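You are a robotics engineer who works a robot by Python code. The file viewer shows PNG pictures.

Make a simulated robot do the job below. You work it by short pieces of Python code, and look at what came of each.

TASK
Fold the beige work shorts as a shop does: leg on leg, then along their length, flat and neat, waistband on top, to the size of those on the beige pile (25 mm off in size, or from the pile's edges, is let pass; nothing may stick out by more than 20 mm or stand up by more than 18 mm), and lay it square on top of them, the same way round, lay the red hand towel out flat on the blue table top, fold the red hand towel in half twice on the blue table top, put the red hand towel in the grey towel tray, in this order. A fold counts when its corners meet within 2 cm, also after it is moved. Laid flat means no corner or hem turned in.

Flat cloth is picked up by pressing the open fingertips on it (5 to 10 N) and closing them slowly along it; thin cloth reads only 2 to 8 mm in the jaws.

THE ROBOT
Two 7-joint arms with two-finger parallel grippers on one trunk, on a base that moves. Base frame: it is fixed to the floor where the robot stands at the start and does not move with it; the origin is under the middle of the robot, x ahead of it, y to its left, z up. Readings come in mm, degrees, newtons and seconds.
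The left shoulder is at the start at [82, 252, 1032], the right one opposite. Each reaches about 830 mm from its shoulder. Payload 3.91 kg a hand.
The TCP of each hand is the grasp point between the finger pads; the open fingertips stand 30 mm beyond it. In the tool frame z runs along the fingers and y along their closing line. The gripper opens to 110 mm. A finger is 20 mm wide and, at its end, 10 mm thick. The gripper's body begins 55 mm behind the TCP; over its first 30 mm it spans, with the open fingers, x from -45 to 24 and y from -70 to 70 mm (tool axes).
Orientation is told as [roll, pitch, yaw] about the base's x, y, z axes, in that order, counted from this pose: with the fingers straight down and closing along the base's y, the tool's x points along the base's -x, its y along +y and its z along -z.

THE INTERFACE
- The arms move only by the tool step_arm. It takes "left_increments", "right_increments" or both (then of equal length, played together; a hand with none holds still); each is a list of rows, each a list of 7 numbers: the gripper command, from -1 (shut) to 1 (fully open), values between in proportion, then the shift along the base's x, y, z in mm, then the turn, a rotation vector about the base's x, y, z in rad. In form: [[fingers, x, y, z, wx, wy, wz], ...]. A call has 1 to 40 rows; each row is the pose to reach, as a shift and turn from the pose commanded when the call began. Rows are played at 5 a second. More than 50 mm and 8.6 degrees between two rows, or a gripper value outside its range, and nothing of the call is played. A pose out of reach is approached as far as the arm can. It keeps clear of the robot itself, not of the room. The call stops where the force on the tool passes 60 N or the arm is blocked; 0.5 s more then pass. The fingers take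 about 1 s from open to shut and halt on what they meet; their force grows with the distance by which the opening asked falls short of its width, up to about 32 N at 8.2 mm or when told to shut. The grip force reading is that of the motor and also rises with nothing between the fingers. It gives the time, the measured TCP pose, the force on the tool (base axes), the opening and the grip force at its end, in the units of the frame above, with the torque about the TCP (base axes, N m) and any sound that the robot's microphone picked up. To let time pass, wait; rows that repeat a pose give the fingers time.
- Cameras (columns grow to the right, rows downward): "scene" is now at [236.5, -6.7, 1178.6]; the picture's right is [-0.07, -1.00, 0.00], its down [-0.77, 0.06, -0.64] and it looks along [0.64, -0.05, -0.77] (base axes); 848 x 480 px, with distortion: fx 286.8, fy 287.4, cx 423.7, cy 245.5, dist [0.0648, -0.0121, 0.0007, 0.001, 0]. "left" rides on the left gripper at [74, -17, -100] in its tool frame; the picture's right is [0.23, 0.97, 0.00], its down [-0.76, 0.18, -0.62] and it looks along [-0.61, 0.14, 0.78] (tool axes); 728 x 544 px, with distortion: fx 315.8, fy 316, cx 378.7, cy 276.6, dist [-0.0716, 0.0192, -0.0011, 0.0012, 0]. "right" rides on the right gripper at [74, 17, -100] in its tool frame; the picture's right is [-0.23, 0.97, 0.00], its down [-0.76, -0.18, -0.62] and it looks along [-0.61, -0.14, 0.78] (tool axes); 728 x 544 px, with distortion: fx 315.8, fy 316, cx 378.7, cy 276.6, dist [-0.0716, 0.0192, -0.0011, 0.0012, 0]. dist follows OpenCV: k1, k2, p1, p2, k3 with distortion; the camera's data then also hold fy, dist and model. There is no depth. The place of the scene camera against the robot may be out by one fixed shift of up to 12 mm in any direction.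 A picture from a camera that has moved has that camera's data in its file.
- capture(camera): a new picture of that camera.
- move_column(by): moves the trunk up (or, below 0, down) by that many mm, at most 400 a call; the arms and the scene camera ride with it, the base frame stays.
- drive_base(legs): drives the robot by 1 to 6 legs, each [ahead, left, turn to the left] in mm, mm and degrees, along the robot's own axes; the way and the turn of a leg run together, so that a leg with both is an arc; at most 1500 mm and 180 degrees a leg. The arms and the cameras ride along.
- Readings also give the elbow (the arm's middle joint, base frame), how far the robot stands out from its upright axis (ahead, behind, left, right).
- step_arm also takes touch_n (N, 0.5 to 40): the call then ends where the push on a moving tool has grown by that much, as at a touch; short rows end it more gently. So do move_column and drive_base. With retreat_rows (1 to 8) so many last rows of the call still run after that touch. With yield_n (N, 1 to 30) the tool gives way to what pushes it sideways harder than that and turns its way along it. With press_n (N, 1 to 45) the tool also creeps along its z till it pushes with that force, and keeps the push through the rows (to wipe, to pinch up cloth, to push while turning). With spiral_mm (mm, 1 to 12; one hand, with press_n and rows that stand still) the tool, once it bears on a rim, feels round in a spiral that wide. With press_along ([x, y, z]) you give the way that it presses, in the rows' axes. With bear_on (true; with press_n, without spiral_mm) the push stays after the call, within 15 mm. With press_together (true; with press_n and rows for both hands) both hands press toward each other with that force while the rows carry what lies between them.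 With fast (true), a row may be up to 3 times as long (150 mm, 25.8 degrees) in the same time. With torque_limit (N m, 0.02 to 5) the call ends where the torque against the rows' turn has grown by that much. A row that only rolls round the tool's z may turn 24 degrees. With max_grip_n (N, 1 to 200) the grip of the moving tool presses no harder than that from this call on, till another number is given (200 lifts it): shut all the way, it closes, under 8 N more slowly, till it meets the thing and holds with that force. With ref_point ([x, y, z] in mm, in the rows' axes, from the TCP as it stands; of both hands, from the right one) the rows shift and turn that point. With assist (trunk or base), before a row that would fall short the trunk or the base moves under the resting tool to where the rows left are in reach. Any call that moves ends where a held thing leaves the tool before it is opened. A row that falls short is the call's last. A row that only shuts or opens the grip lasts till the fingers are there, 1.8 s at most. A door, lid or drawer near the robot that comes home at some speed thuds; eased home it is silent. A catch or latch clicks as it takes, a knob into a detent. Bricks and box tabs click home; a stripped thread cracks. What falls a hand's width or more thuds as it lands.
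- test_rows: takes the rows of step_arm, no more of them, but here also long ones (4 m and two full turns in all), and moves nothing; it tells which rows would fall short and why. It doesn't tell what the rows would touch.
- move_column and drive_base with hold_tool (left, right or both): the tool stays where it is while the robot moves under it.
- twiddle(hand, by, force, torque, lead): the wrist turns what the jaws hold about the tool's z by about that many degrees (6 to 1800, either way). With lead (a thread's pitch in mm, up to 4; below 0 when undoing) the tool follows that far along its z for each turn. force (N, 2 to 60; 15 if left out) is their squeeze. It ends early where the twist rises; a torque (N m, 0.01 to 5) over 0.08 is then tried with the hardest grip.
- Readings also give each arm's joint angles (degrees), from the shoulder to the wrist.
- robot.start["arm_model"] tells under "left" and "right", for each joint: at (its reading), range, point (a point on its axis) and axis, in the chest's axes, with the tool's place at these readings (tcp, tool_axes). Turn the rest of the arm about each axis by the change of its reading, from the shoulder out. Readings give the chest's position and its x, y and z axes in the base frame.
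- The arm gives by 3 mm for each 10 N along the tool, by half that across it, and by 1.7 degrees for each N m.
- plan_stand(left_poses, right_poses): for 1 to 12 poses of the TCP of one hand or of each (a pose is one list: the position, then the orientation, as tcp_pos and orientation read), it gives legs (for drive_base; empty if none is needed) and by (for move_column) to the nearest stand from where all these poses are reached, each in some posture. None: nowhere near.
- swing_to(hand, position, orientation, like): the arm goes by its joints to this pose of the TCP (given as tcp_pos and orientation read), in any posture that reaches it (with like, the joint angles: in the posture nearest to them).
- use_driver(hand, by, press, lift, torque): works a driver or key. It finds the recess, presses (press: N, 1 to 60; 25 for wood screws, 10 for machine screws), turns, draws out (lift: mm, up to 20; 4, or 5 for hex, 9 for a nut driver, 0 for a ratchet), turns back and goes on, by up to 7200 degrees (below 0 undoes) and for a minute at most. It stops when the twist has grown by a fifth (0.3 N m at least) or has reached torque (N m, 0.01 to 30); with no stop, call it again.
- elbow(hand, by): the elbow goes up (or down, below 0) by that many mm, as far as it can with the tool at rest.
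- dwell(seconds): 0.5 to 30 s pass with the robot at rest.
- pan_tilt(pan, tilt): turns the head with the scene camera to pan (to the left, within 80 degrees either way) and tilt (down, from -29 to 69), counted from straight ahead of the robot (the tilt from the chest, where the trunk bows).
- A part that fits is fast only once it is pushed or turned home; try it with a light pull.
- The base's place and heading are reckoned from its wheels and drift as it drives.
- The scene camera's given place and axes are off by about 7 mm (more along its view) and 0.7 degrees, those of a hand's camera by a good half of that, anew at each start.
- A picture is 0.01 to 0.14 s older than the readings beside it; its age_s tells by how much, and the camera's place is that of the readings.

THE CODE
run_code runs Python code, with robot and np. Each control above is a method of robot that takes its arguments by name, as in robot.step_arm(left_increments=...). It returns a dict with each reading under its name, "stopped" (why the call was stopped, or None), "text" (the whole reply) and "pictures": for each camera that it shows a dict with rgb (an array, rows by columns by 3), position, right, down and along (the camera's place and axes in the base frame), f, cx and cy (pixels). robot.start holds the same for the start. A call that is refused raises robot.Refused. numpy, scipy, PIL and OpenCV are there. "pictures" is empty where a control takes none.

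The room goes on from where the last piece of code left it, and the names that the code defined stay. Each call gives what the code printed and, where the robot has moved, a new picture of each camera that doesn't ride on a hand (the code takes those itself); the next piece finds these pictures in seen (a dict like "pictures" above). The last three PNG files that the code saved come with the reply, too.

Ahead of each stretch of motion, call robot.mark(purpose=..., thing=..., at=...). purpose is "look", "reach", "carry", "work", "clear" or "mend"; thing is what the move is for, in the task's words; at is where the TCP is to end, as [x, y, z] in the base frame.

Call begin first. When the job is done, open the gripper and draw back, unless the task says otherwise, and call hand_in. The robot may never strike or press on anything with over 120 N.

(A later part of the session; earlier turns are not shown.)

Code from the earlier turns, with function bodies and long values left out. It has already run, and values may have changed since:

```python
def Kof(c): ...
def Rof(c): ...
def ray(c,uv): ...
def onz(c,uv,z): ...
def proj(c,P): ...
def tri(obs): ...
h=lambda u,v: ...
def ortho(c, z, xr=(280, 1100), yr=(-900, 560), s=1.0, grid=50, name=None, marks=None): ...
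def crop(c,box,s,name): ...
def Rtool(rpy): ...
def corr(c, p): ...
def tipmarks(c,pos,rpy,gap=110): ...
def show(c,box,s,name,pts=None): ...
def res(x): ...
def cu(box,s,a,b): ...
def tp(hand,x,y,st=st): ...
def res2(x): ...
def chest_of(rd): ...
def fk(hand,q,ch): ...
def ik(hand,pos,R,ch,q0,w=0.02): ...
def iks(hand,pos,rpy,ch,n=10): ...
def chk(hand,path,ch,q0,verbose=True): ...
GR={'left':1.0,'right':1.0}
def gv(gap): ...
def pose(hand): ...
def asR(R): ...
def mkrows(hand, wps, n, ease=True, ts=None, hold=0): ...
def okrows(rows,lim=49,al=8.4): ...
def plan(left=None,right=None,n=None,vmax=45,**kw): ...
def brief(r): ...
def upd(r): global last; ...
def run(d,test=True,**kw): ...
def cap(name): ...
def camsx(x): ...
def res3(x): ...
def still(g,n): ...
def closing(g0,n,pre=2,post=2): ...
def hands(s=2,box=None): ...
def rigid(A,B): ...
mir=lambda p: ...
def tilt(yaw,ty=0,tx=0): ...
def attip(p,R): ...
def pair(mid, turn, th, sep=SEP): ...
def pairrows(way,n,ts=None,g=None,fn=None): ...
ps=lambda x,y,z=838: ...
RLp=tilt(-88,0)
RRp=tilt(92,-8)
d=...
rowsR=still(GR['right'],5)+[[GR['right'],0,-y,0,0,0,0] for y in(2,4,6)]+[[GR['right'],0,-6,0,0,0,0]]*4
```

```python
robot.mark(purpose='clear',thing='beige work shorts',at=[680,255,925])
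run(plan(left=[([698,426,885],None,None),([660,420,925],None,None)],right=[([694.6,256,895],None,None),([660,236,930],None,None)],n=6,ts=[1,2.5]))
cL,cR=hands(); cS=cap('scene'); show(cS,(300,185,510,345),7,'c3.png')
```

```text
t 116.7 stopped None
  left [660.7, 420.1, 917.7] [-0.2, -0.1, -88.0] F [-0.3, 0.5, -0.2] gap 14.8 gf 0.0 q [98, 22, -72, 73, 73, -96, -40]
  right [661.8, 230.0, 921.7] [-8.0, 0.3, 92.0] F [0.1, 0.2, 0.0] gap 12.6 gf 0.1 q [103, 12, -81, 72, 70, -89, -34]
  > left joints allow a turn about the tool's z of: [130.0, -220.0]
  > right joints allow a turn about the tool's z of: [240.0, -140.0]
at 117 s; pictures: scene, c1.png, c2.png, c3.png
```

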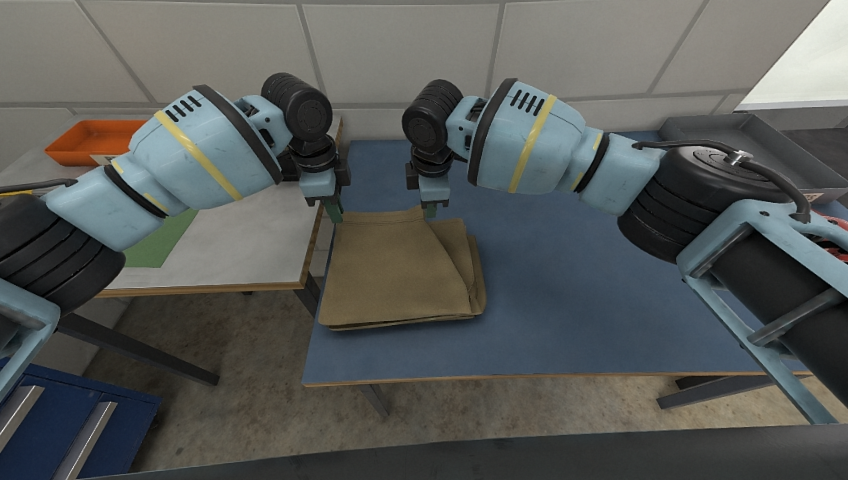

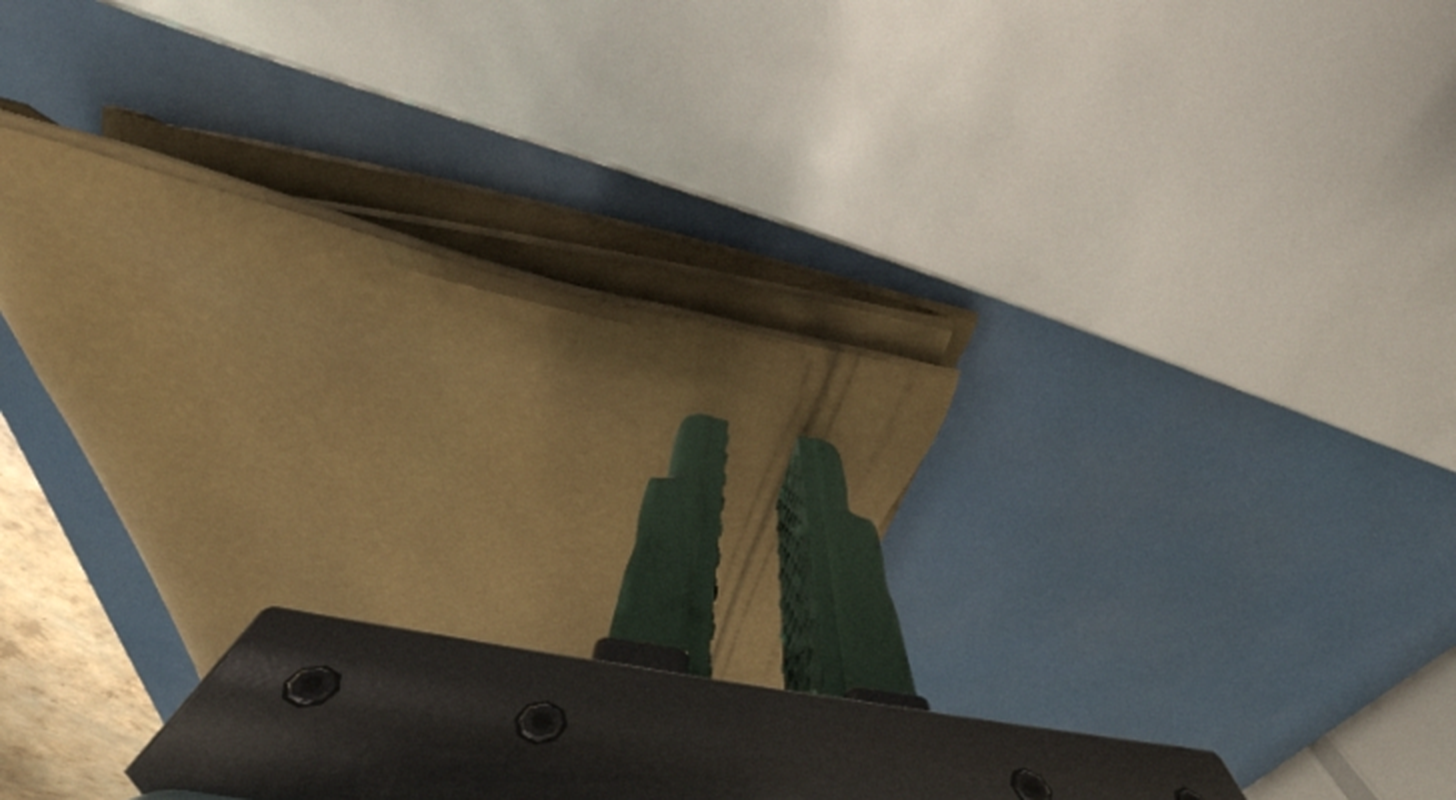

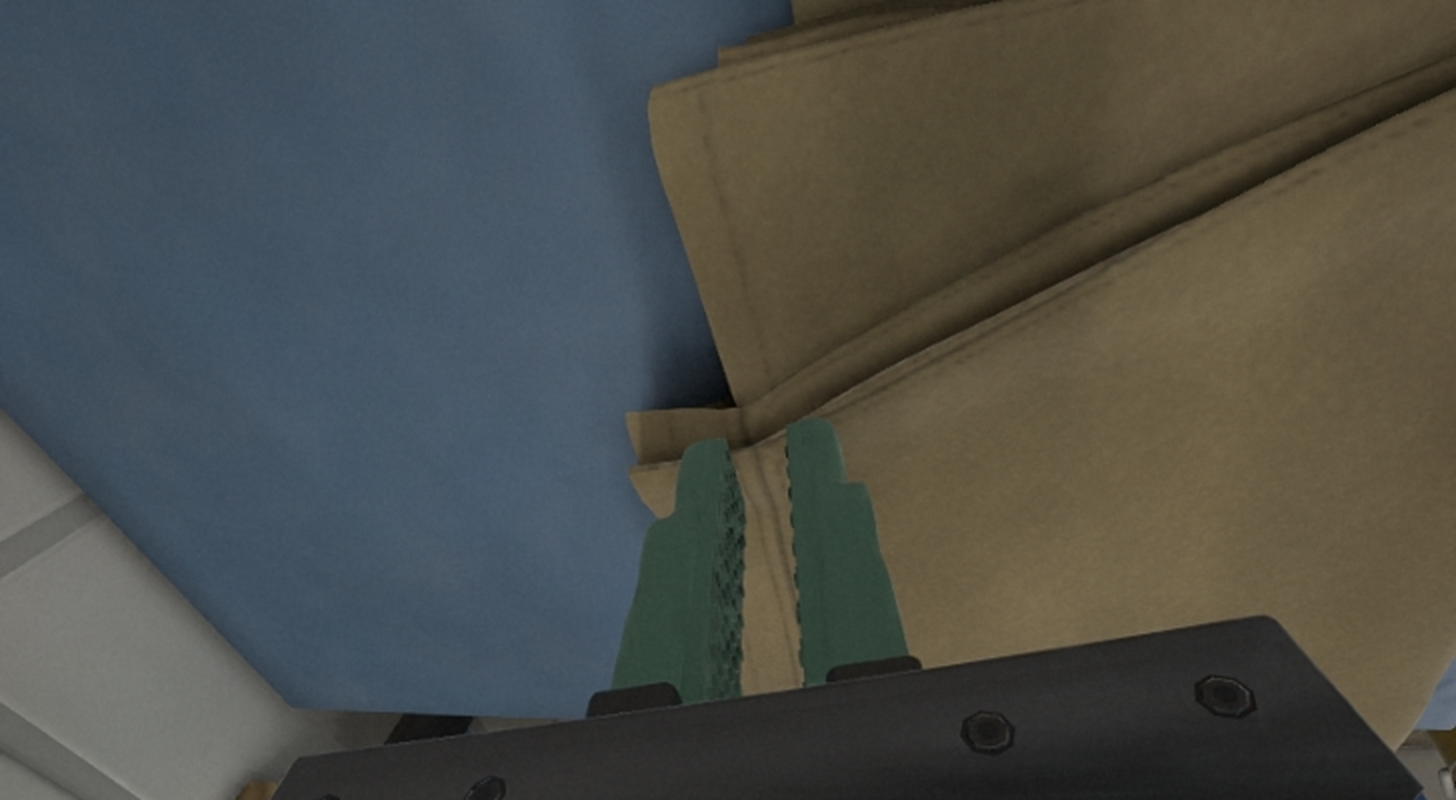

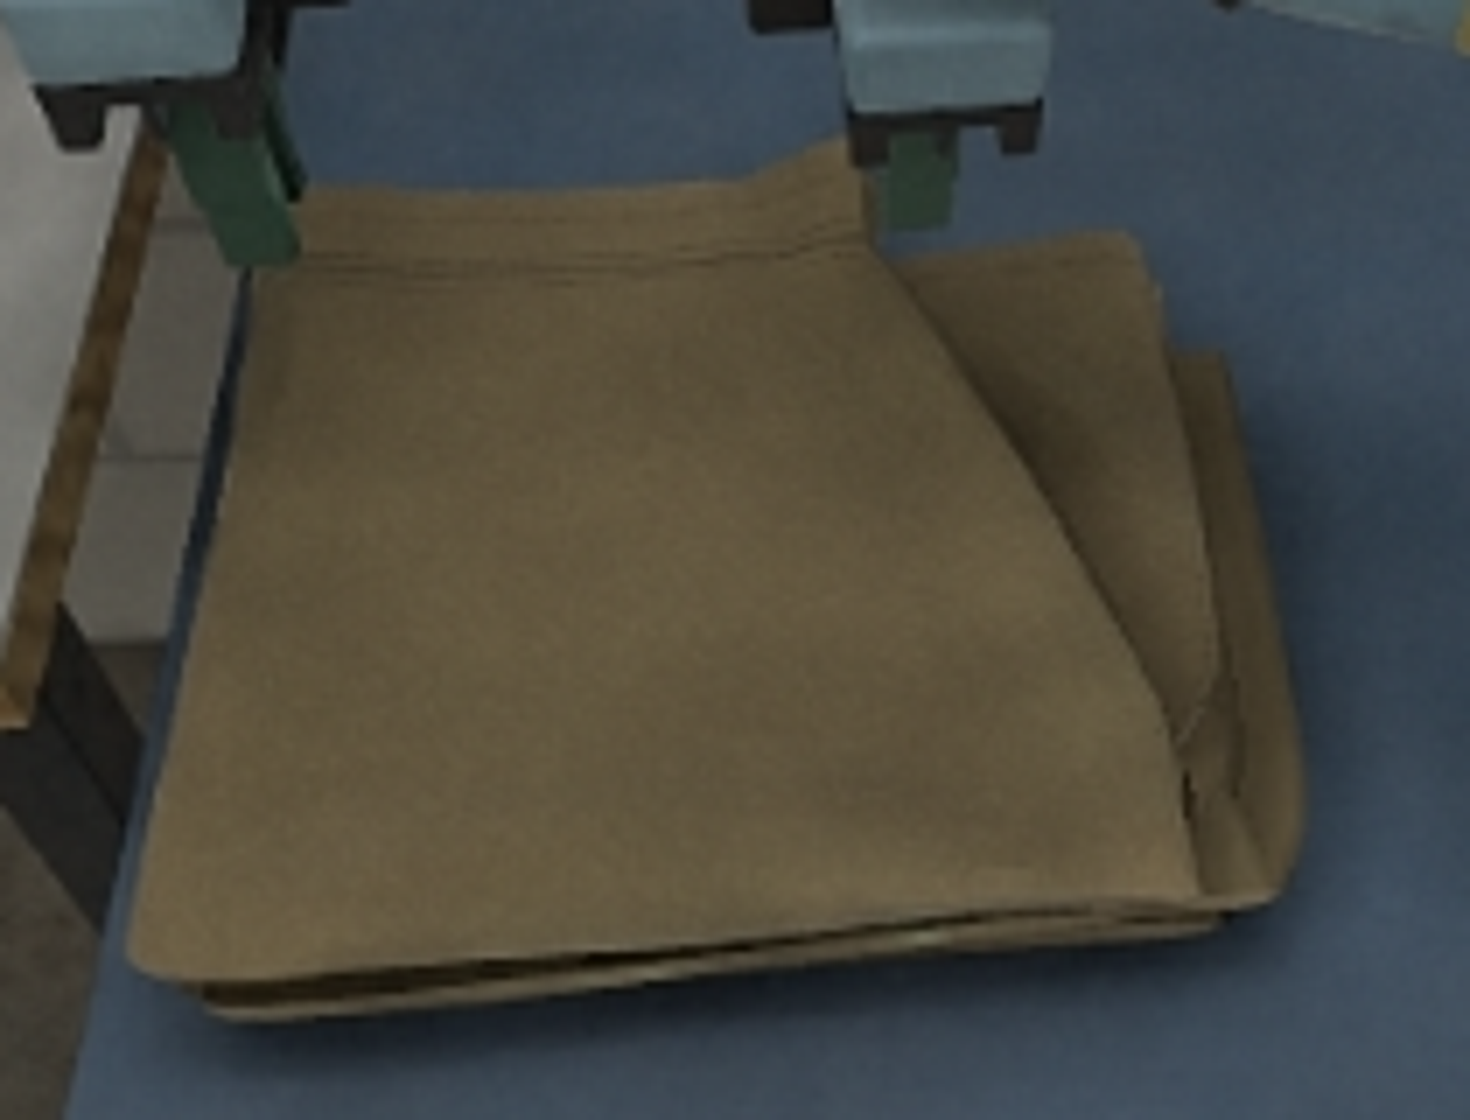

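```python
bb=(300,185)
print('tab',tri([(cR,h(629,467)),(cS,cu(bb,7,848,135))]))
print('lower tab',onz(cR,h(626,413),836),onz(cR,h(626,413),832))
for a,b in[(450,192),(600,189),(740,180),(790,157),(845,136)]:
    o,dd=ray(cS,cu(bb,7,a,b)); print(a,b,o+dd*(718-o[0])/dd[0])
print('left waist corner',onz(cL,h(958,369),840))
show(cR,(280,180,420,300),9,'c1.png')
```

```text
tab (array([719. , 247.4, 855.1]), [1.3, 1.3])
lower tab [721.8 237.1 836. ] [723.7 238.9 832. ]
450 192 [718.  378.  840.8]
600 189 [718.  329.7 838.7]
740 180 [718.  283.8 839.6]
790 157 [718.  267.1 849. ]
845 136 [718.  249.1 857.2]
left waist corner [716.  440.4 840. ]
at 117 s; pictures: c1.png
```

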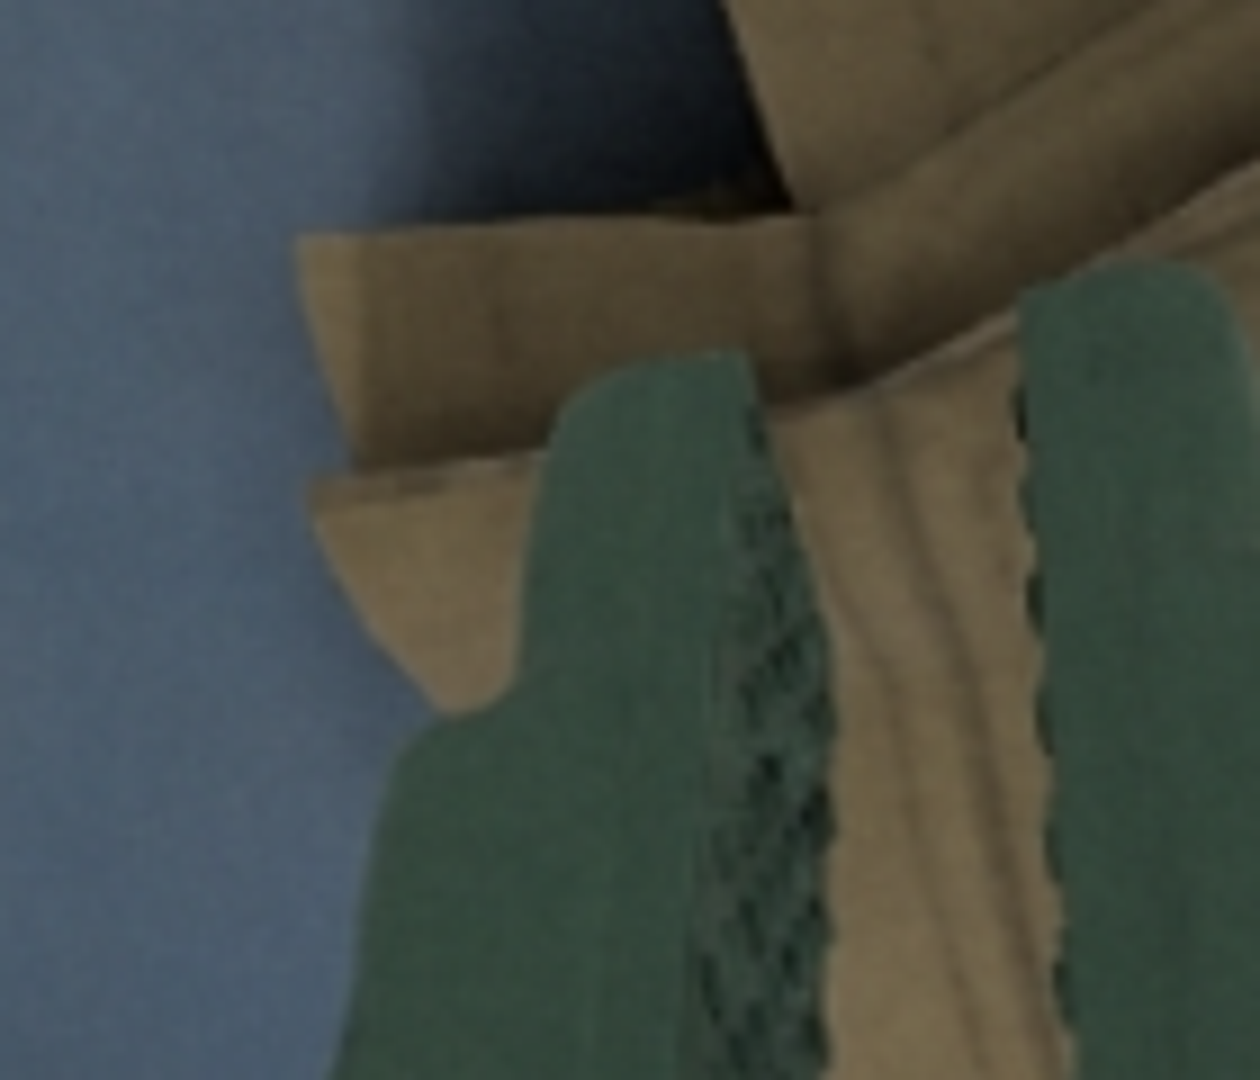

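```python
RA=tilt(182,-8); RB=tilt(2,0)
robot.mark(purpose='mend',thing='beige work shorts',at=[703,285,875])
d=plan(left=[([560,395,930],tilt(-35,0),gv(60)),(attip([480,372,880],RB),RB,gv(80)),(attip([478,372,850],RB),RB,None)],
       right=[([680,255,935],tilt(145,-8),gv(45)),(attip([707,287,885],RA),RA,gv(58)),(attip([707,285,851],RA),RA,None)],n=20,ts=[1.3,2.4,3])
run(d)
run({'left_increments':still(GR['left'],6),'right_increments':still(GR['right'],6)},test=False,press_n=8)
cL,cR=hands()
```

```text
t 121.2 stopped None
  left [477.7, 372.5, 879.4] [0.1, 0.3, 2.1] F [-0.3, 0.9, 0.2] gap 79.7 gf 0.0 q [89, 30, -78, 114, 70, -98, 83]
  right [702.0, 284.5, 880.7] [0.3, 8.1, -178.2] F [0.0, 0.4, 0.2] gap 58.0 gf 0.0 q [103, -4, -88, 43, 74, -79, -133]
  > left joints allow a turn about the tool's z of: [260.0, -90.0]
  > right joints allow a turn about the tool's z of: [310.0, -40.0]
t 122.8 stopped None
  left [477.2, 371.9, 872.1] [-0.2, 0.3, 2.1] F [-1.2, -0.6, 6.6] gap 79.6 gf 0.0 q [88, 30, -78, 114, 69, -97, 82]
  right [702.9, 284.4, 873.9] [0.2, 8.0, -178.2] F [-1.8, -0.3, 6.7] gap 58.1 gf 0.6 q [103, -5, -88, 42, 74, -78, -134]
  > left joints allow a turn about the tool's z of: [260.0, -100.0]
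  > right joints allow a turn about the tool's z of: [310.0, -30.0]
at 123 s; pictures: scene, c1.png, c2.png
```

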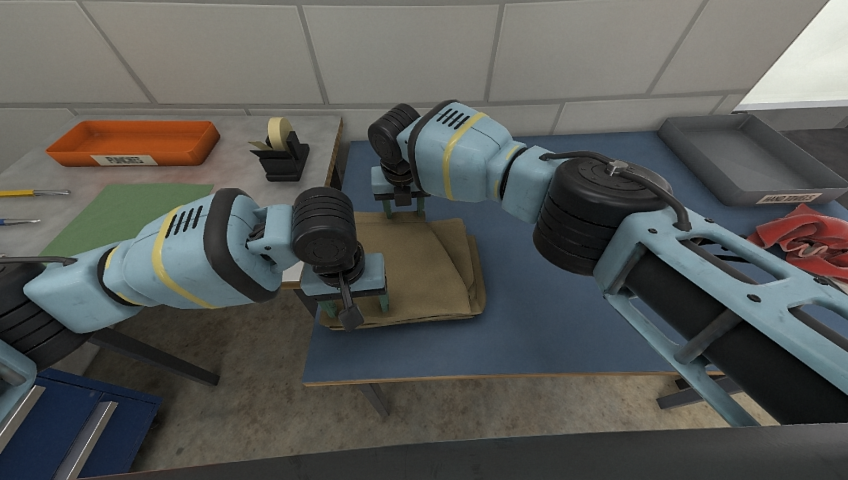

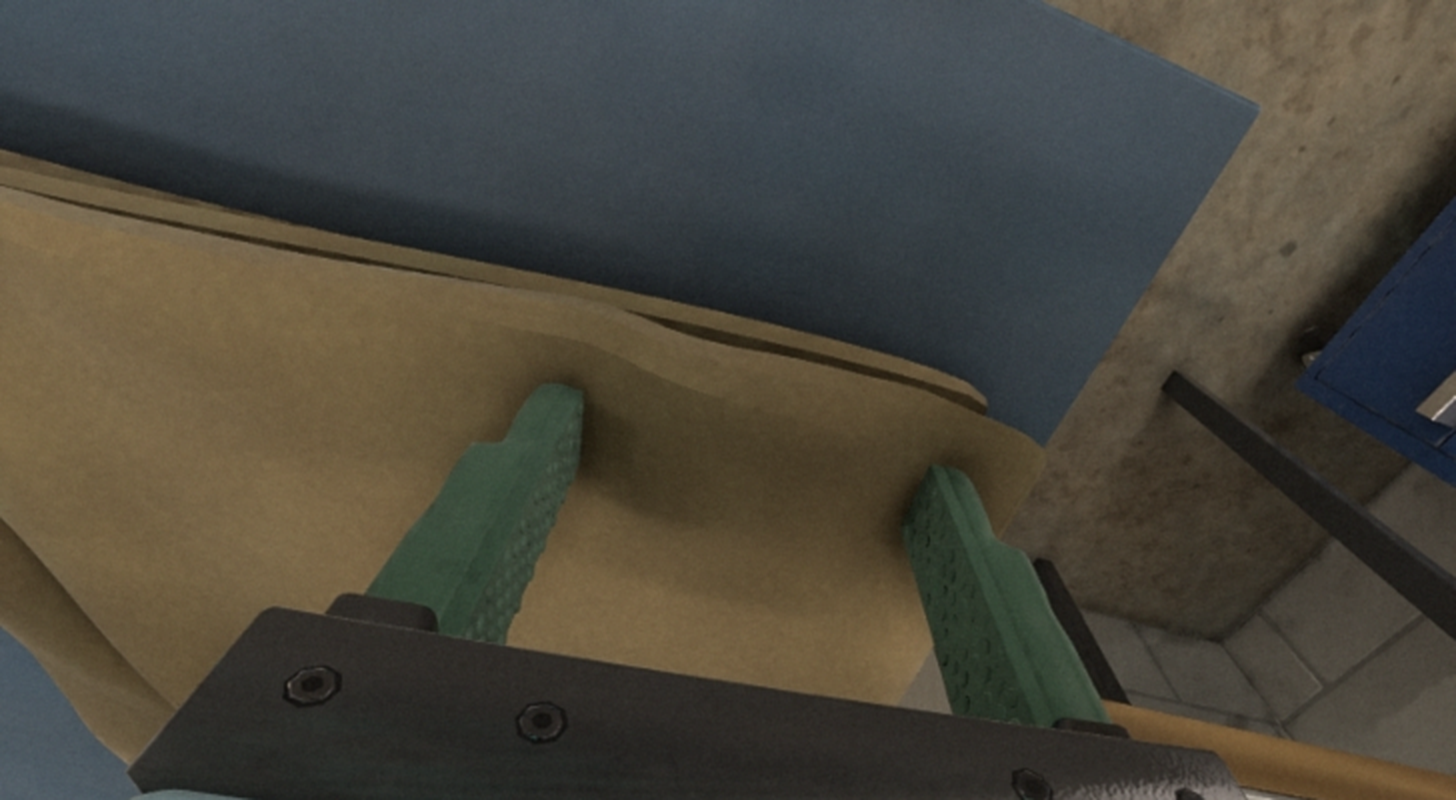

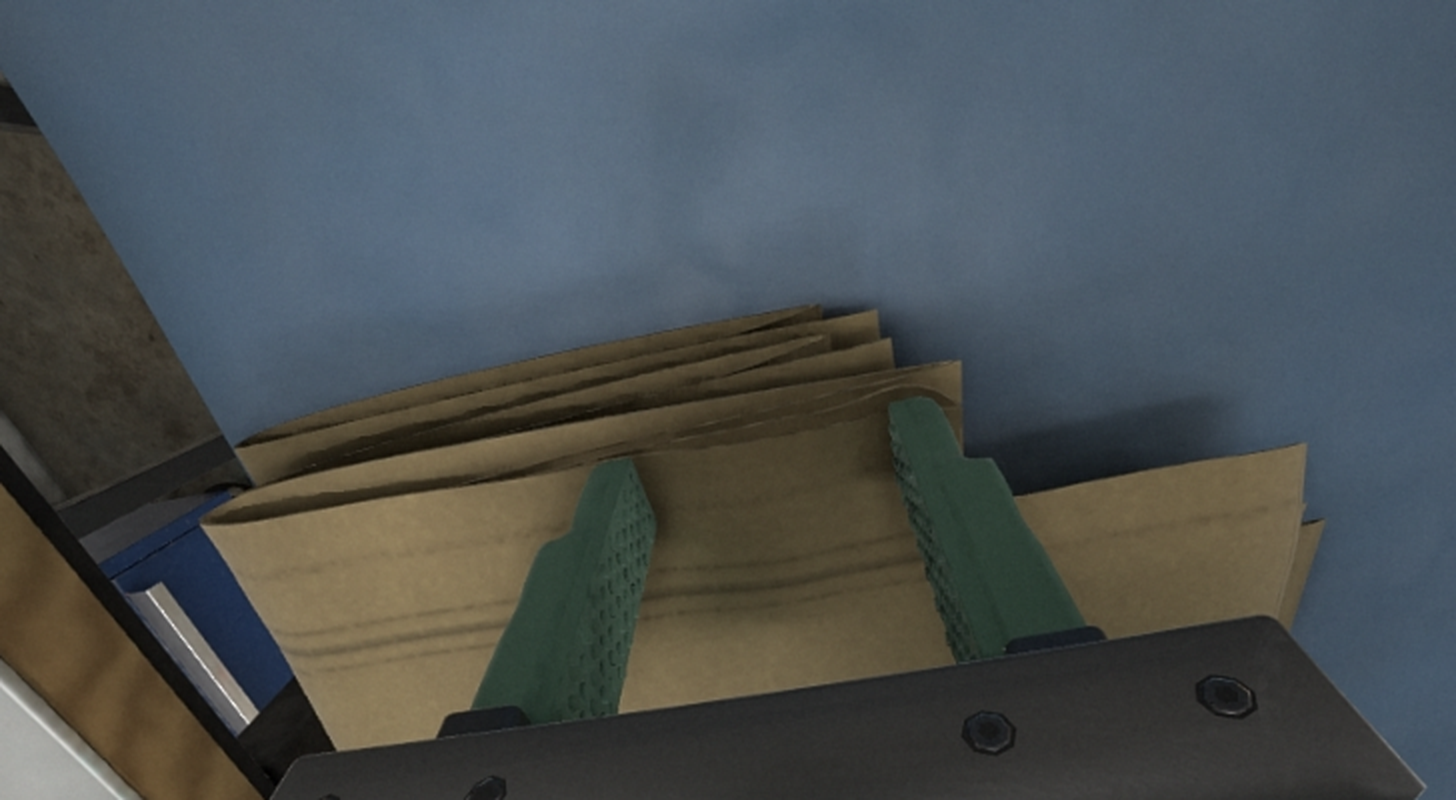

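```python
run({'right_increments':[[gv(g),0,0,0,0,0,0] for g in(53,48,48)]},test=False)
cR=cap('right'); show(cR,(250,130,530,330),5,'c2.png'); cS=cap('scene'); show(cS,(340,185,470,265),9,'c3.png')
```

```text
t 124.1 stopped None
  left [477.3, 372.0, 872.3] [-0.2, 0.3, 2.0] F [-1.1, -0.8, 5.9] gap 79.6 gf 0.1 q [88, 30, -78, 114, 69, -97, 82]
  right [703.3, 284.6, 873.9] [0.1, 8.0, -177.8] F [-1.1, 0.3, 6.1] gap 48.2 gf 2.4 q [103, -5, -87, 41, 74, -78, -135]
  > right joints allow a turn about the tool's z of: [310.0, -30.0]
at 124 s; pictures: scene, c2.png, c3.png
```

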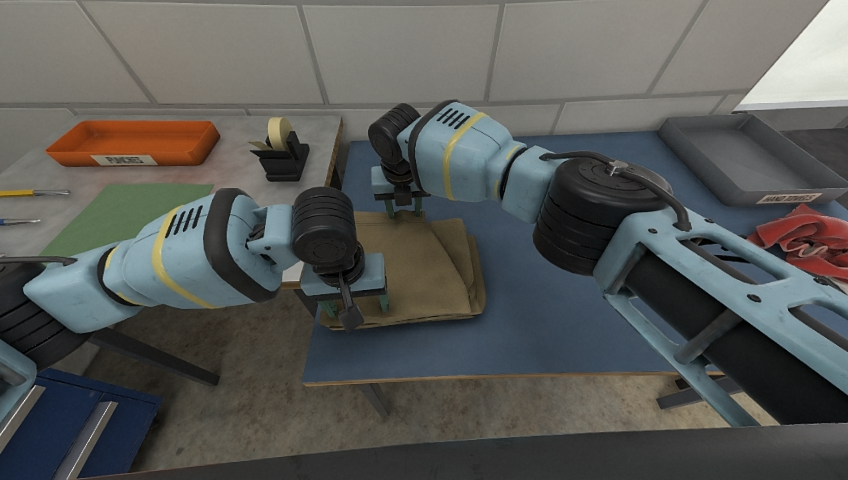

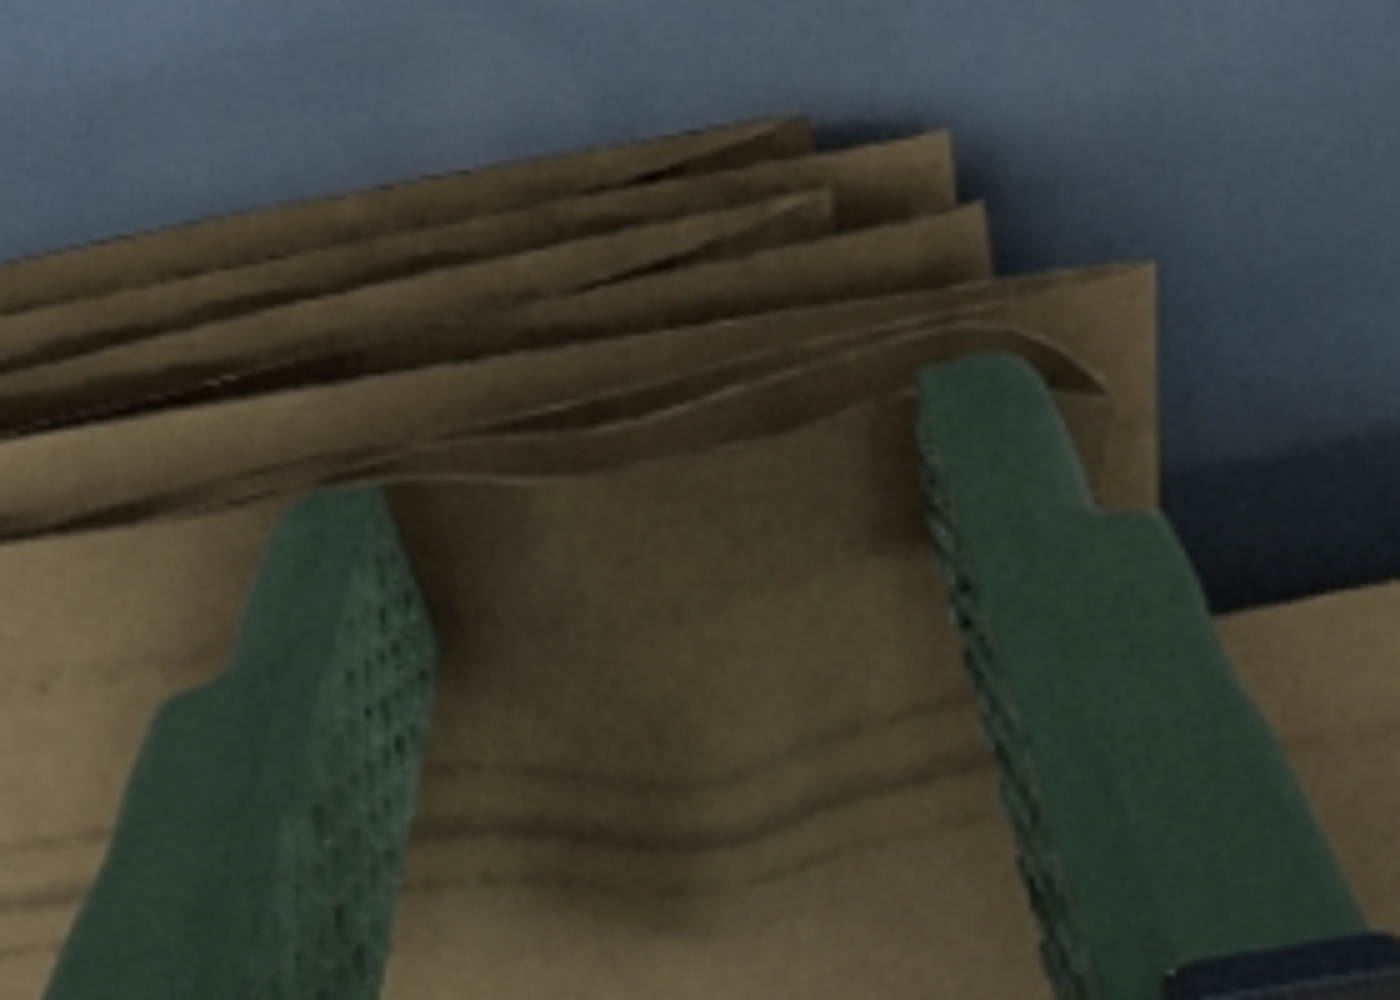

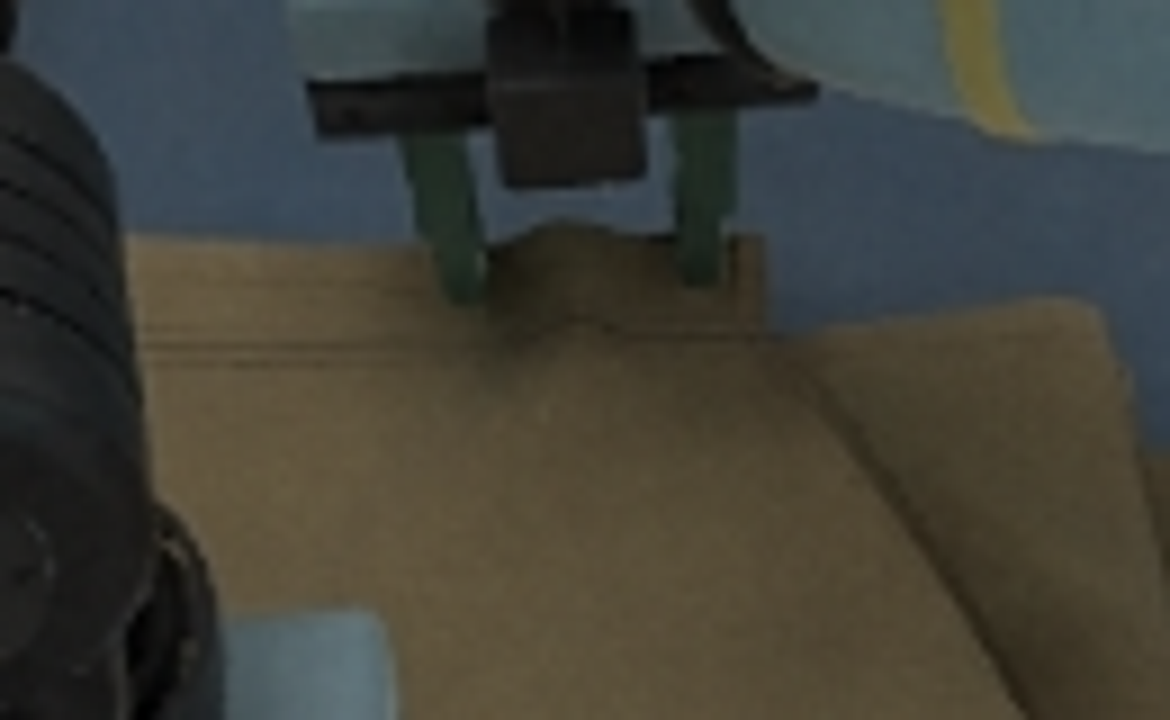

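```python
robot.mark(purpose='clear',thing='beige work shorts',at=[700,285,915])
g=gv(59)
run({'right_increments':[[gv(54),0,0,0,0,0,0],[g,0,0,0,0,0,0],[g,0,0,6,0,0,0],[g,-2,0,22,0,0,0],[g,-6,0,42,0,0,0]],
     'left_increments':[[GR['left'],0,0,z,0,0,0] for z in(5,15,28,38,42)]},test=False)
cR=cap('right'); show(cR,(250,110,530,310),5,'c2.png'); cS=cap('scene'); show(cS,(340,185,470,265),9,'c3.png'); cL=cap('left'); show(cL,(0,0,728,400),2,'c1.png')
```

```text
t 126.5 stopped None
  left [478.1, 372.5, 912.2] [0.1, 0.2, 2.2] F [-0.3, 0.5, -0.2] gap 79.7 gf 0.1 q [91, 30, -75, 116, 73, -101, 84]
  right [697.6, 285.1, 912.8] [0.2, 8.0, -177.7] F [-0.2, 0.2, -0.1] gap 58.9 gf 0.1 q [106, -2, -86, 48, 75, -83, -132]
  > left joints allow a turn about the tool's z of: [260.0, -90.0]
  > right joints allow a turn about the tool's z of: [310.0, -40.0]
at 126 s; pictures: scene, c2.png, c3.png, c1.png
```

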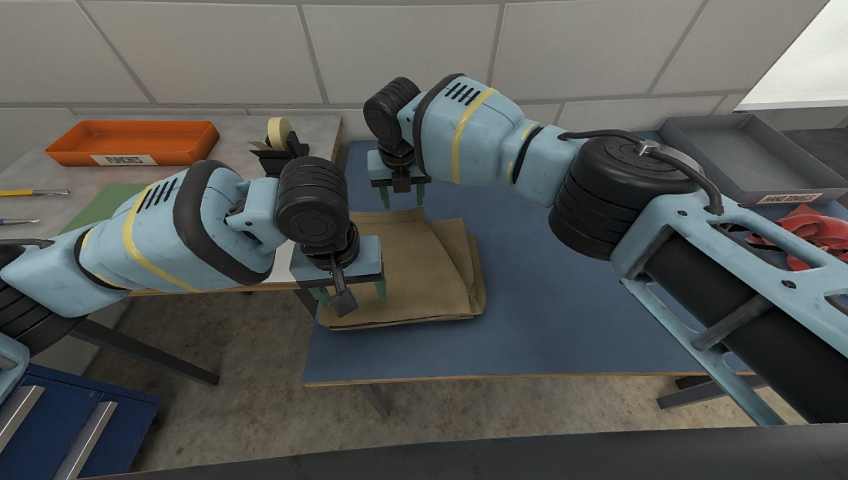

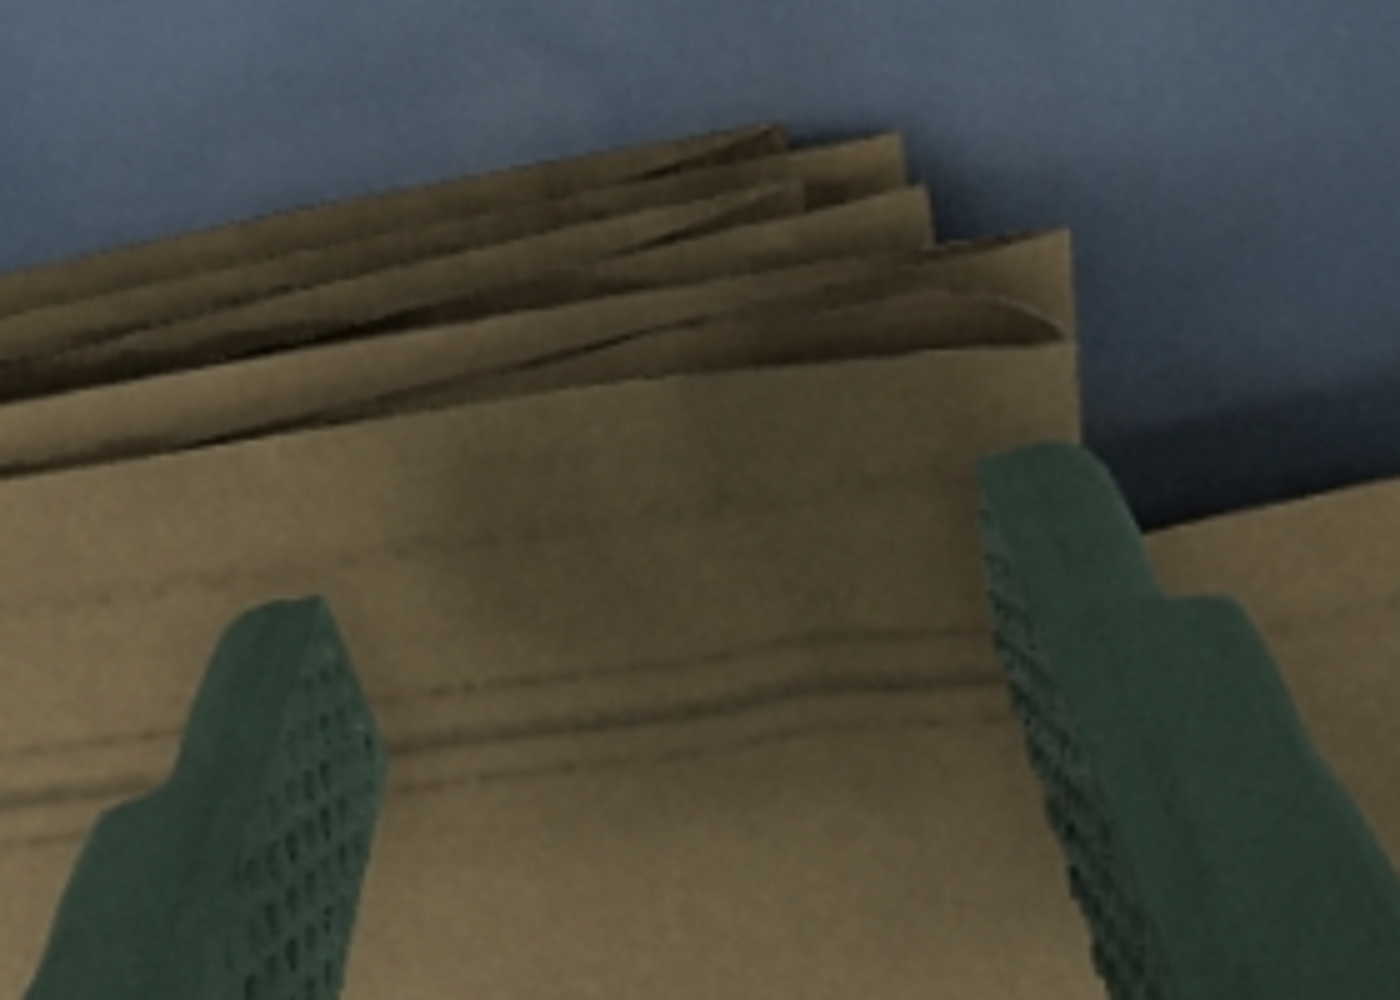

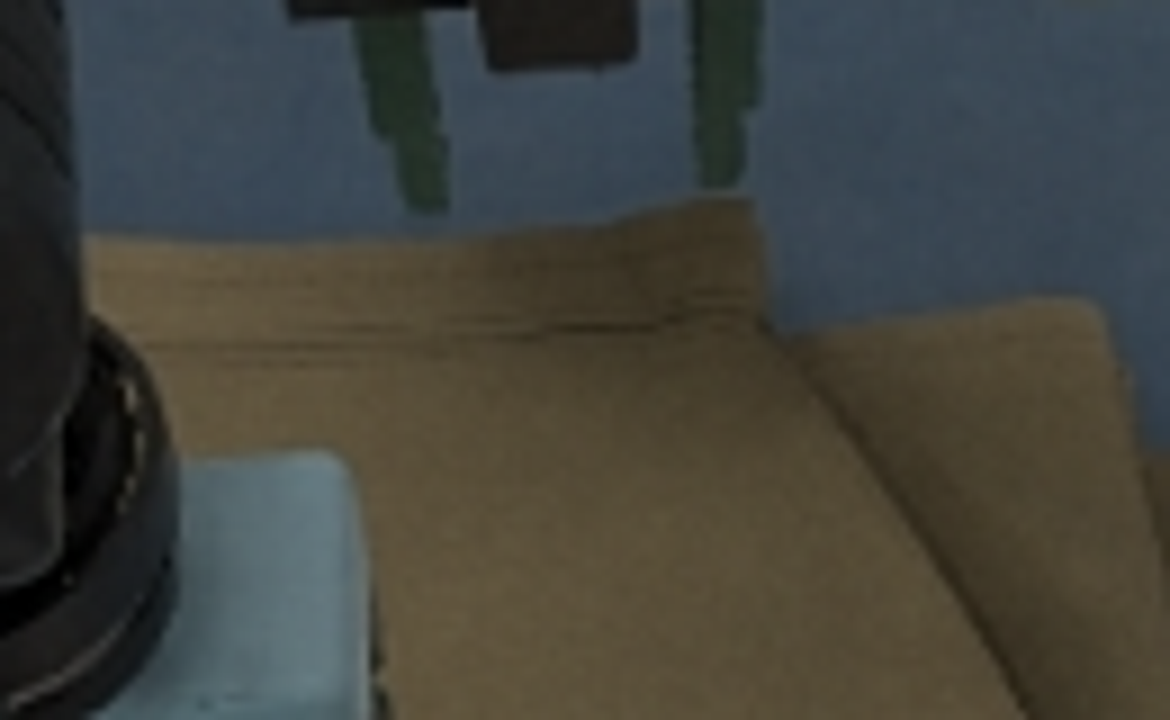

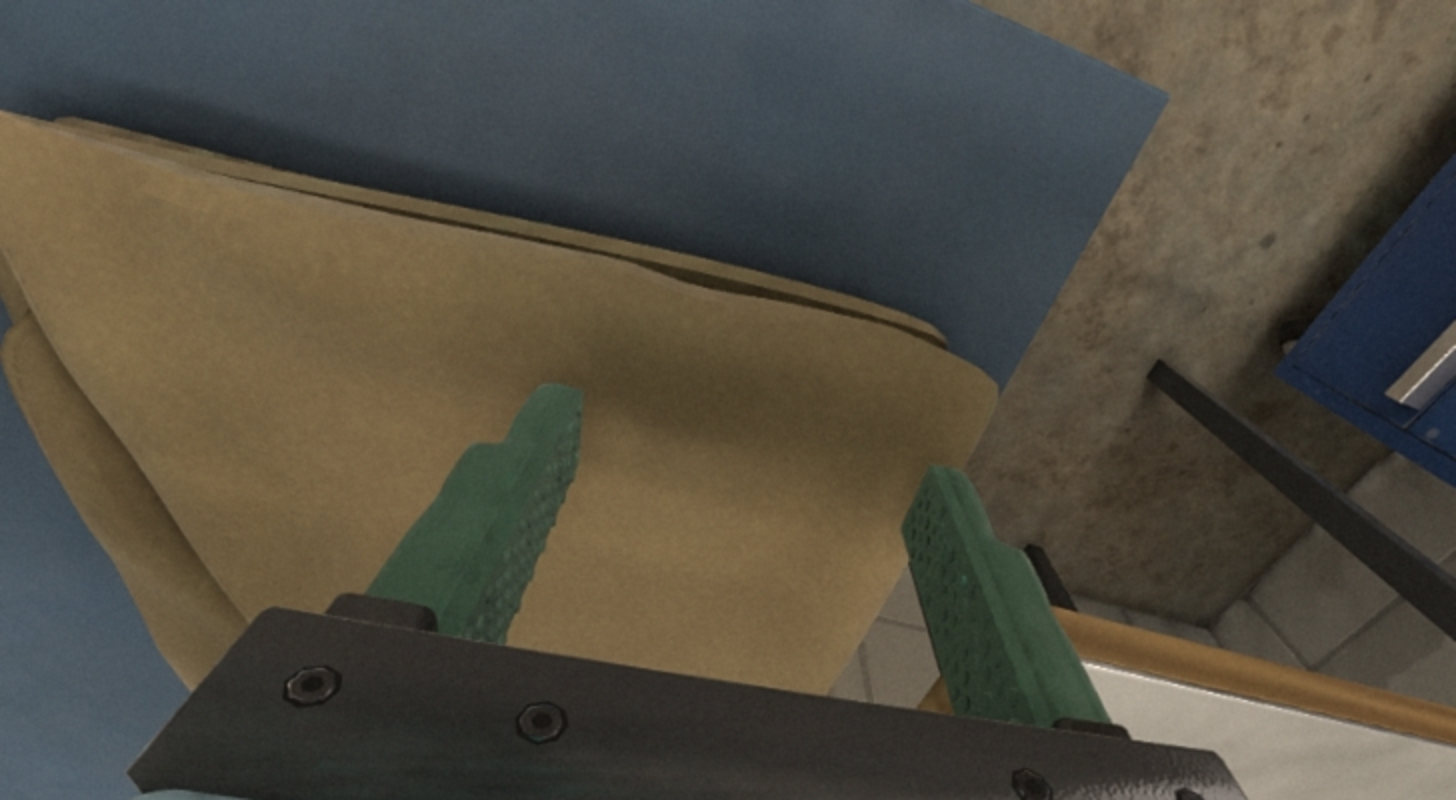

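```python
b1=(250,110); b2=(340,185)
print('tab',tri([(cR,cu(b1,5,1064,337)),(cS,cu(b2,9,752,198))]))
print('seamline at tab',tri([(cR,cu(b1,5,900,685)),(cS,cu(b2,9,715,315))]))
# heights along the top edge: cross the scene ray with the right camera's edge curve
edgeR=np.array([(0,483),(200,450),(400,412),(600,380),(800,362),(950,346),(1064,337)],float)
for a,b in[(200,241),(350,245),(470,238),(600,222),(700,200),(750,198)]:
    best=None
    for s in np.linspace(0,len(edgeR)-1,120):
        uv=[np.interp(s,range(len(edgeR)),edgeR[:,k]) for k in(0,1)]
        p,e=tri([(cR,cu(b1,5,*uv)),(cS,cu(b2,9,a,b))])
        if best is None or e[0]<best[1]: best=(p,e[0])
    print(best)
```

```text
tab (array([714.2, 242.4, 853. ]), [0.6, 0.6])
seamline at tab (array([676.7, 258.6, 851. ]), [4.0, 4.0])
(array([717.2, 374.5, 838.8]), 9.1)
(array([716.2, 345.2, 841.4]), 0.2)
(array([716.1, 314.7, 841.8]), 0.0)
(array([715.6, 281.3, 845.7]), 0.2)
(array([715.2, 255.9, 852.1]), 0.1)
(array([714.3, 243.5, 852.7]), 0.0)
at 126 s; pictures: none, as the robot has not moved
```

```python
robot.mark(purpose='mend',thing='beige work shorts',at=[703,280,874])
run(plan(right=[(attip([707,281,862],RA),RA,gv(54)),(attip([707,280,848],RA),RA,None)],n=4,ts=[1,2]))
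run({'right_increments':still(GR['right'],3)+[[gv(g),0,0,0,0,0,0] for g in(47,40,40)]},test=False,press_n=7)
cR=cap('right'); show(cR,(250,130,530,330),5,'c1.png')
g=gv(43)
run({'right_increments':[[g,0,0,4,0,0,0],[gv(50),0,0,14,0,0,0],[gv(56),-3,0,30,0,0,0],[gv(60),-8,0,44,0,0,0]]},test=False)
cR=cap('right'); show(cR,(250,110,530,310),5,'c2.png'); cS=cap('scene'); show(cS,(340,185,470,265),9,'c3.png')
```

```text
t 127.8 stopped None
  left [478.1, 372.4, 912.2] [0.0, 0.2, 2.2] F [-0.4, 0.5, -0.2] gap 79.7 gf 0.0 q [91, 30, -75, 116, 73, -101, 84]
  right [703.7, 279.3, 877.9] [0.1, 7.9, -178.3] F [-0.3, -0.1, 0.6] gap 52.9 gf 0.1 q [102, -4, -86, 43, 73, -79, -134]
  > right joints allow a turn about the tool's z of: [310.0, -40.0]
t 129.8 stopped None
  left [477.6, 372.5, 912.2] [0.0, 0.2, 2.2] F [-0.1, 0.6, -0.2] gap 79.7 gf 0.2 q [91, 30, -75, 116, 73, -101, 84]
  right [704.2, 280.3, 873.8] [0.2, 8.1, -178.2] F [-0.5, 0.2, 7.8] gap 40.0 gf 1.7 q [102, -4, -86, 42, 73, -79, -134]
  > right joints allow a turn about the tool's z of: [310.0, -30.0]
t 130.9 stopped None
  left [478.1, 372.4, 912.2] [0.0, 0.2, 2.2] F [-0.1, 0.7, -0.3] gap 79.7 gf 0.0 q [91, 30, -75, 116, 73, -101, 84]
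  right [696.4, 280.0, 914.5] [0.3, 8.2, -178.1] F [-0.1, 0.0, -0.1] gap 59.6 gf 0.2 q [105, -1, -84, 50, 73, -84, -131]
  > right joints allow a turn about the tool's z of: [310.0, -40.0]
at 131 s; pictures: scene, c1.png, c2.png, c3.png
```

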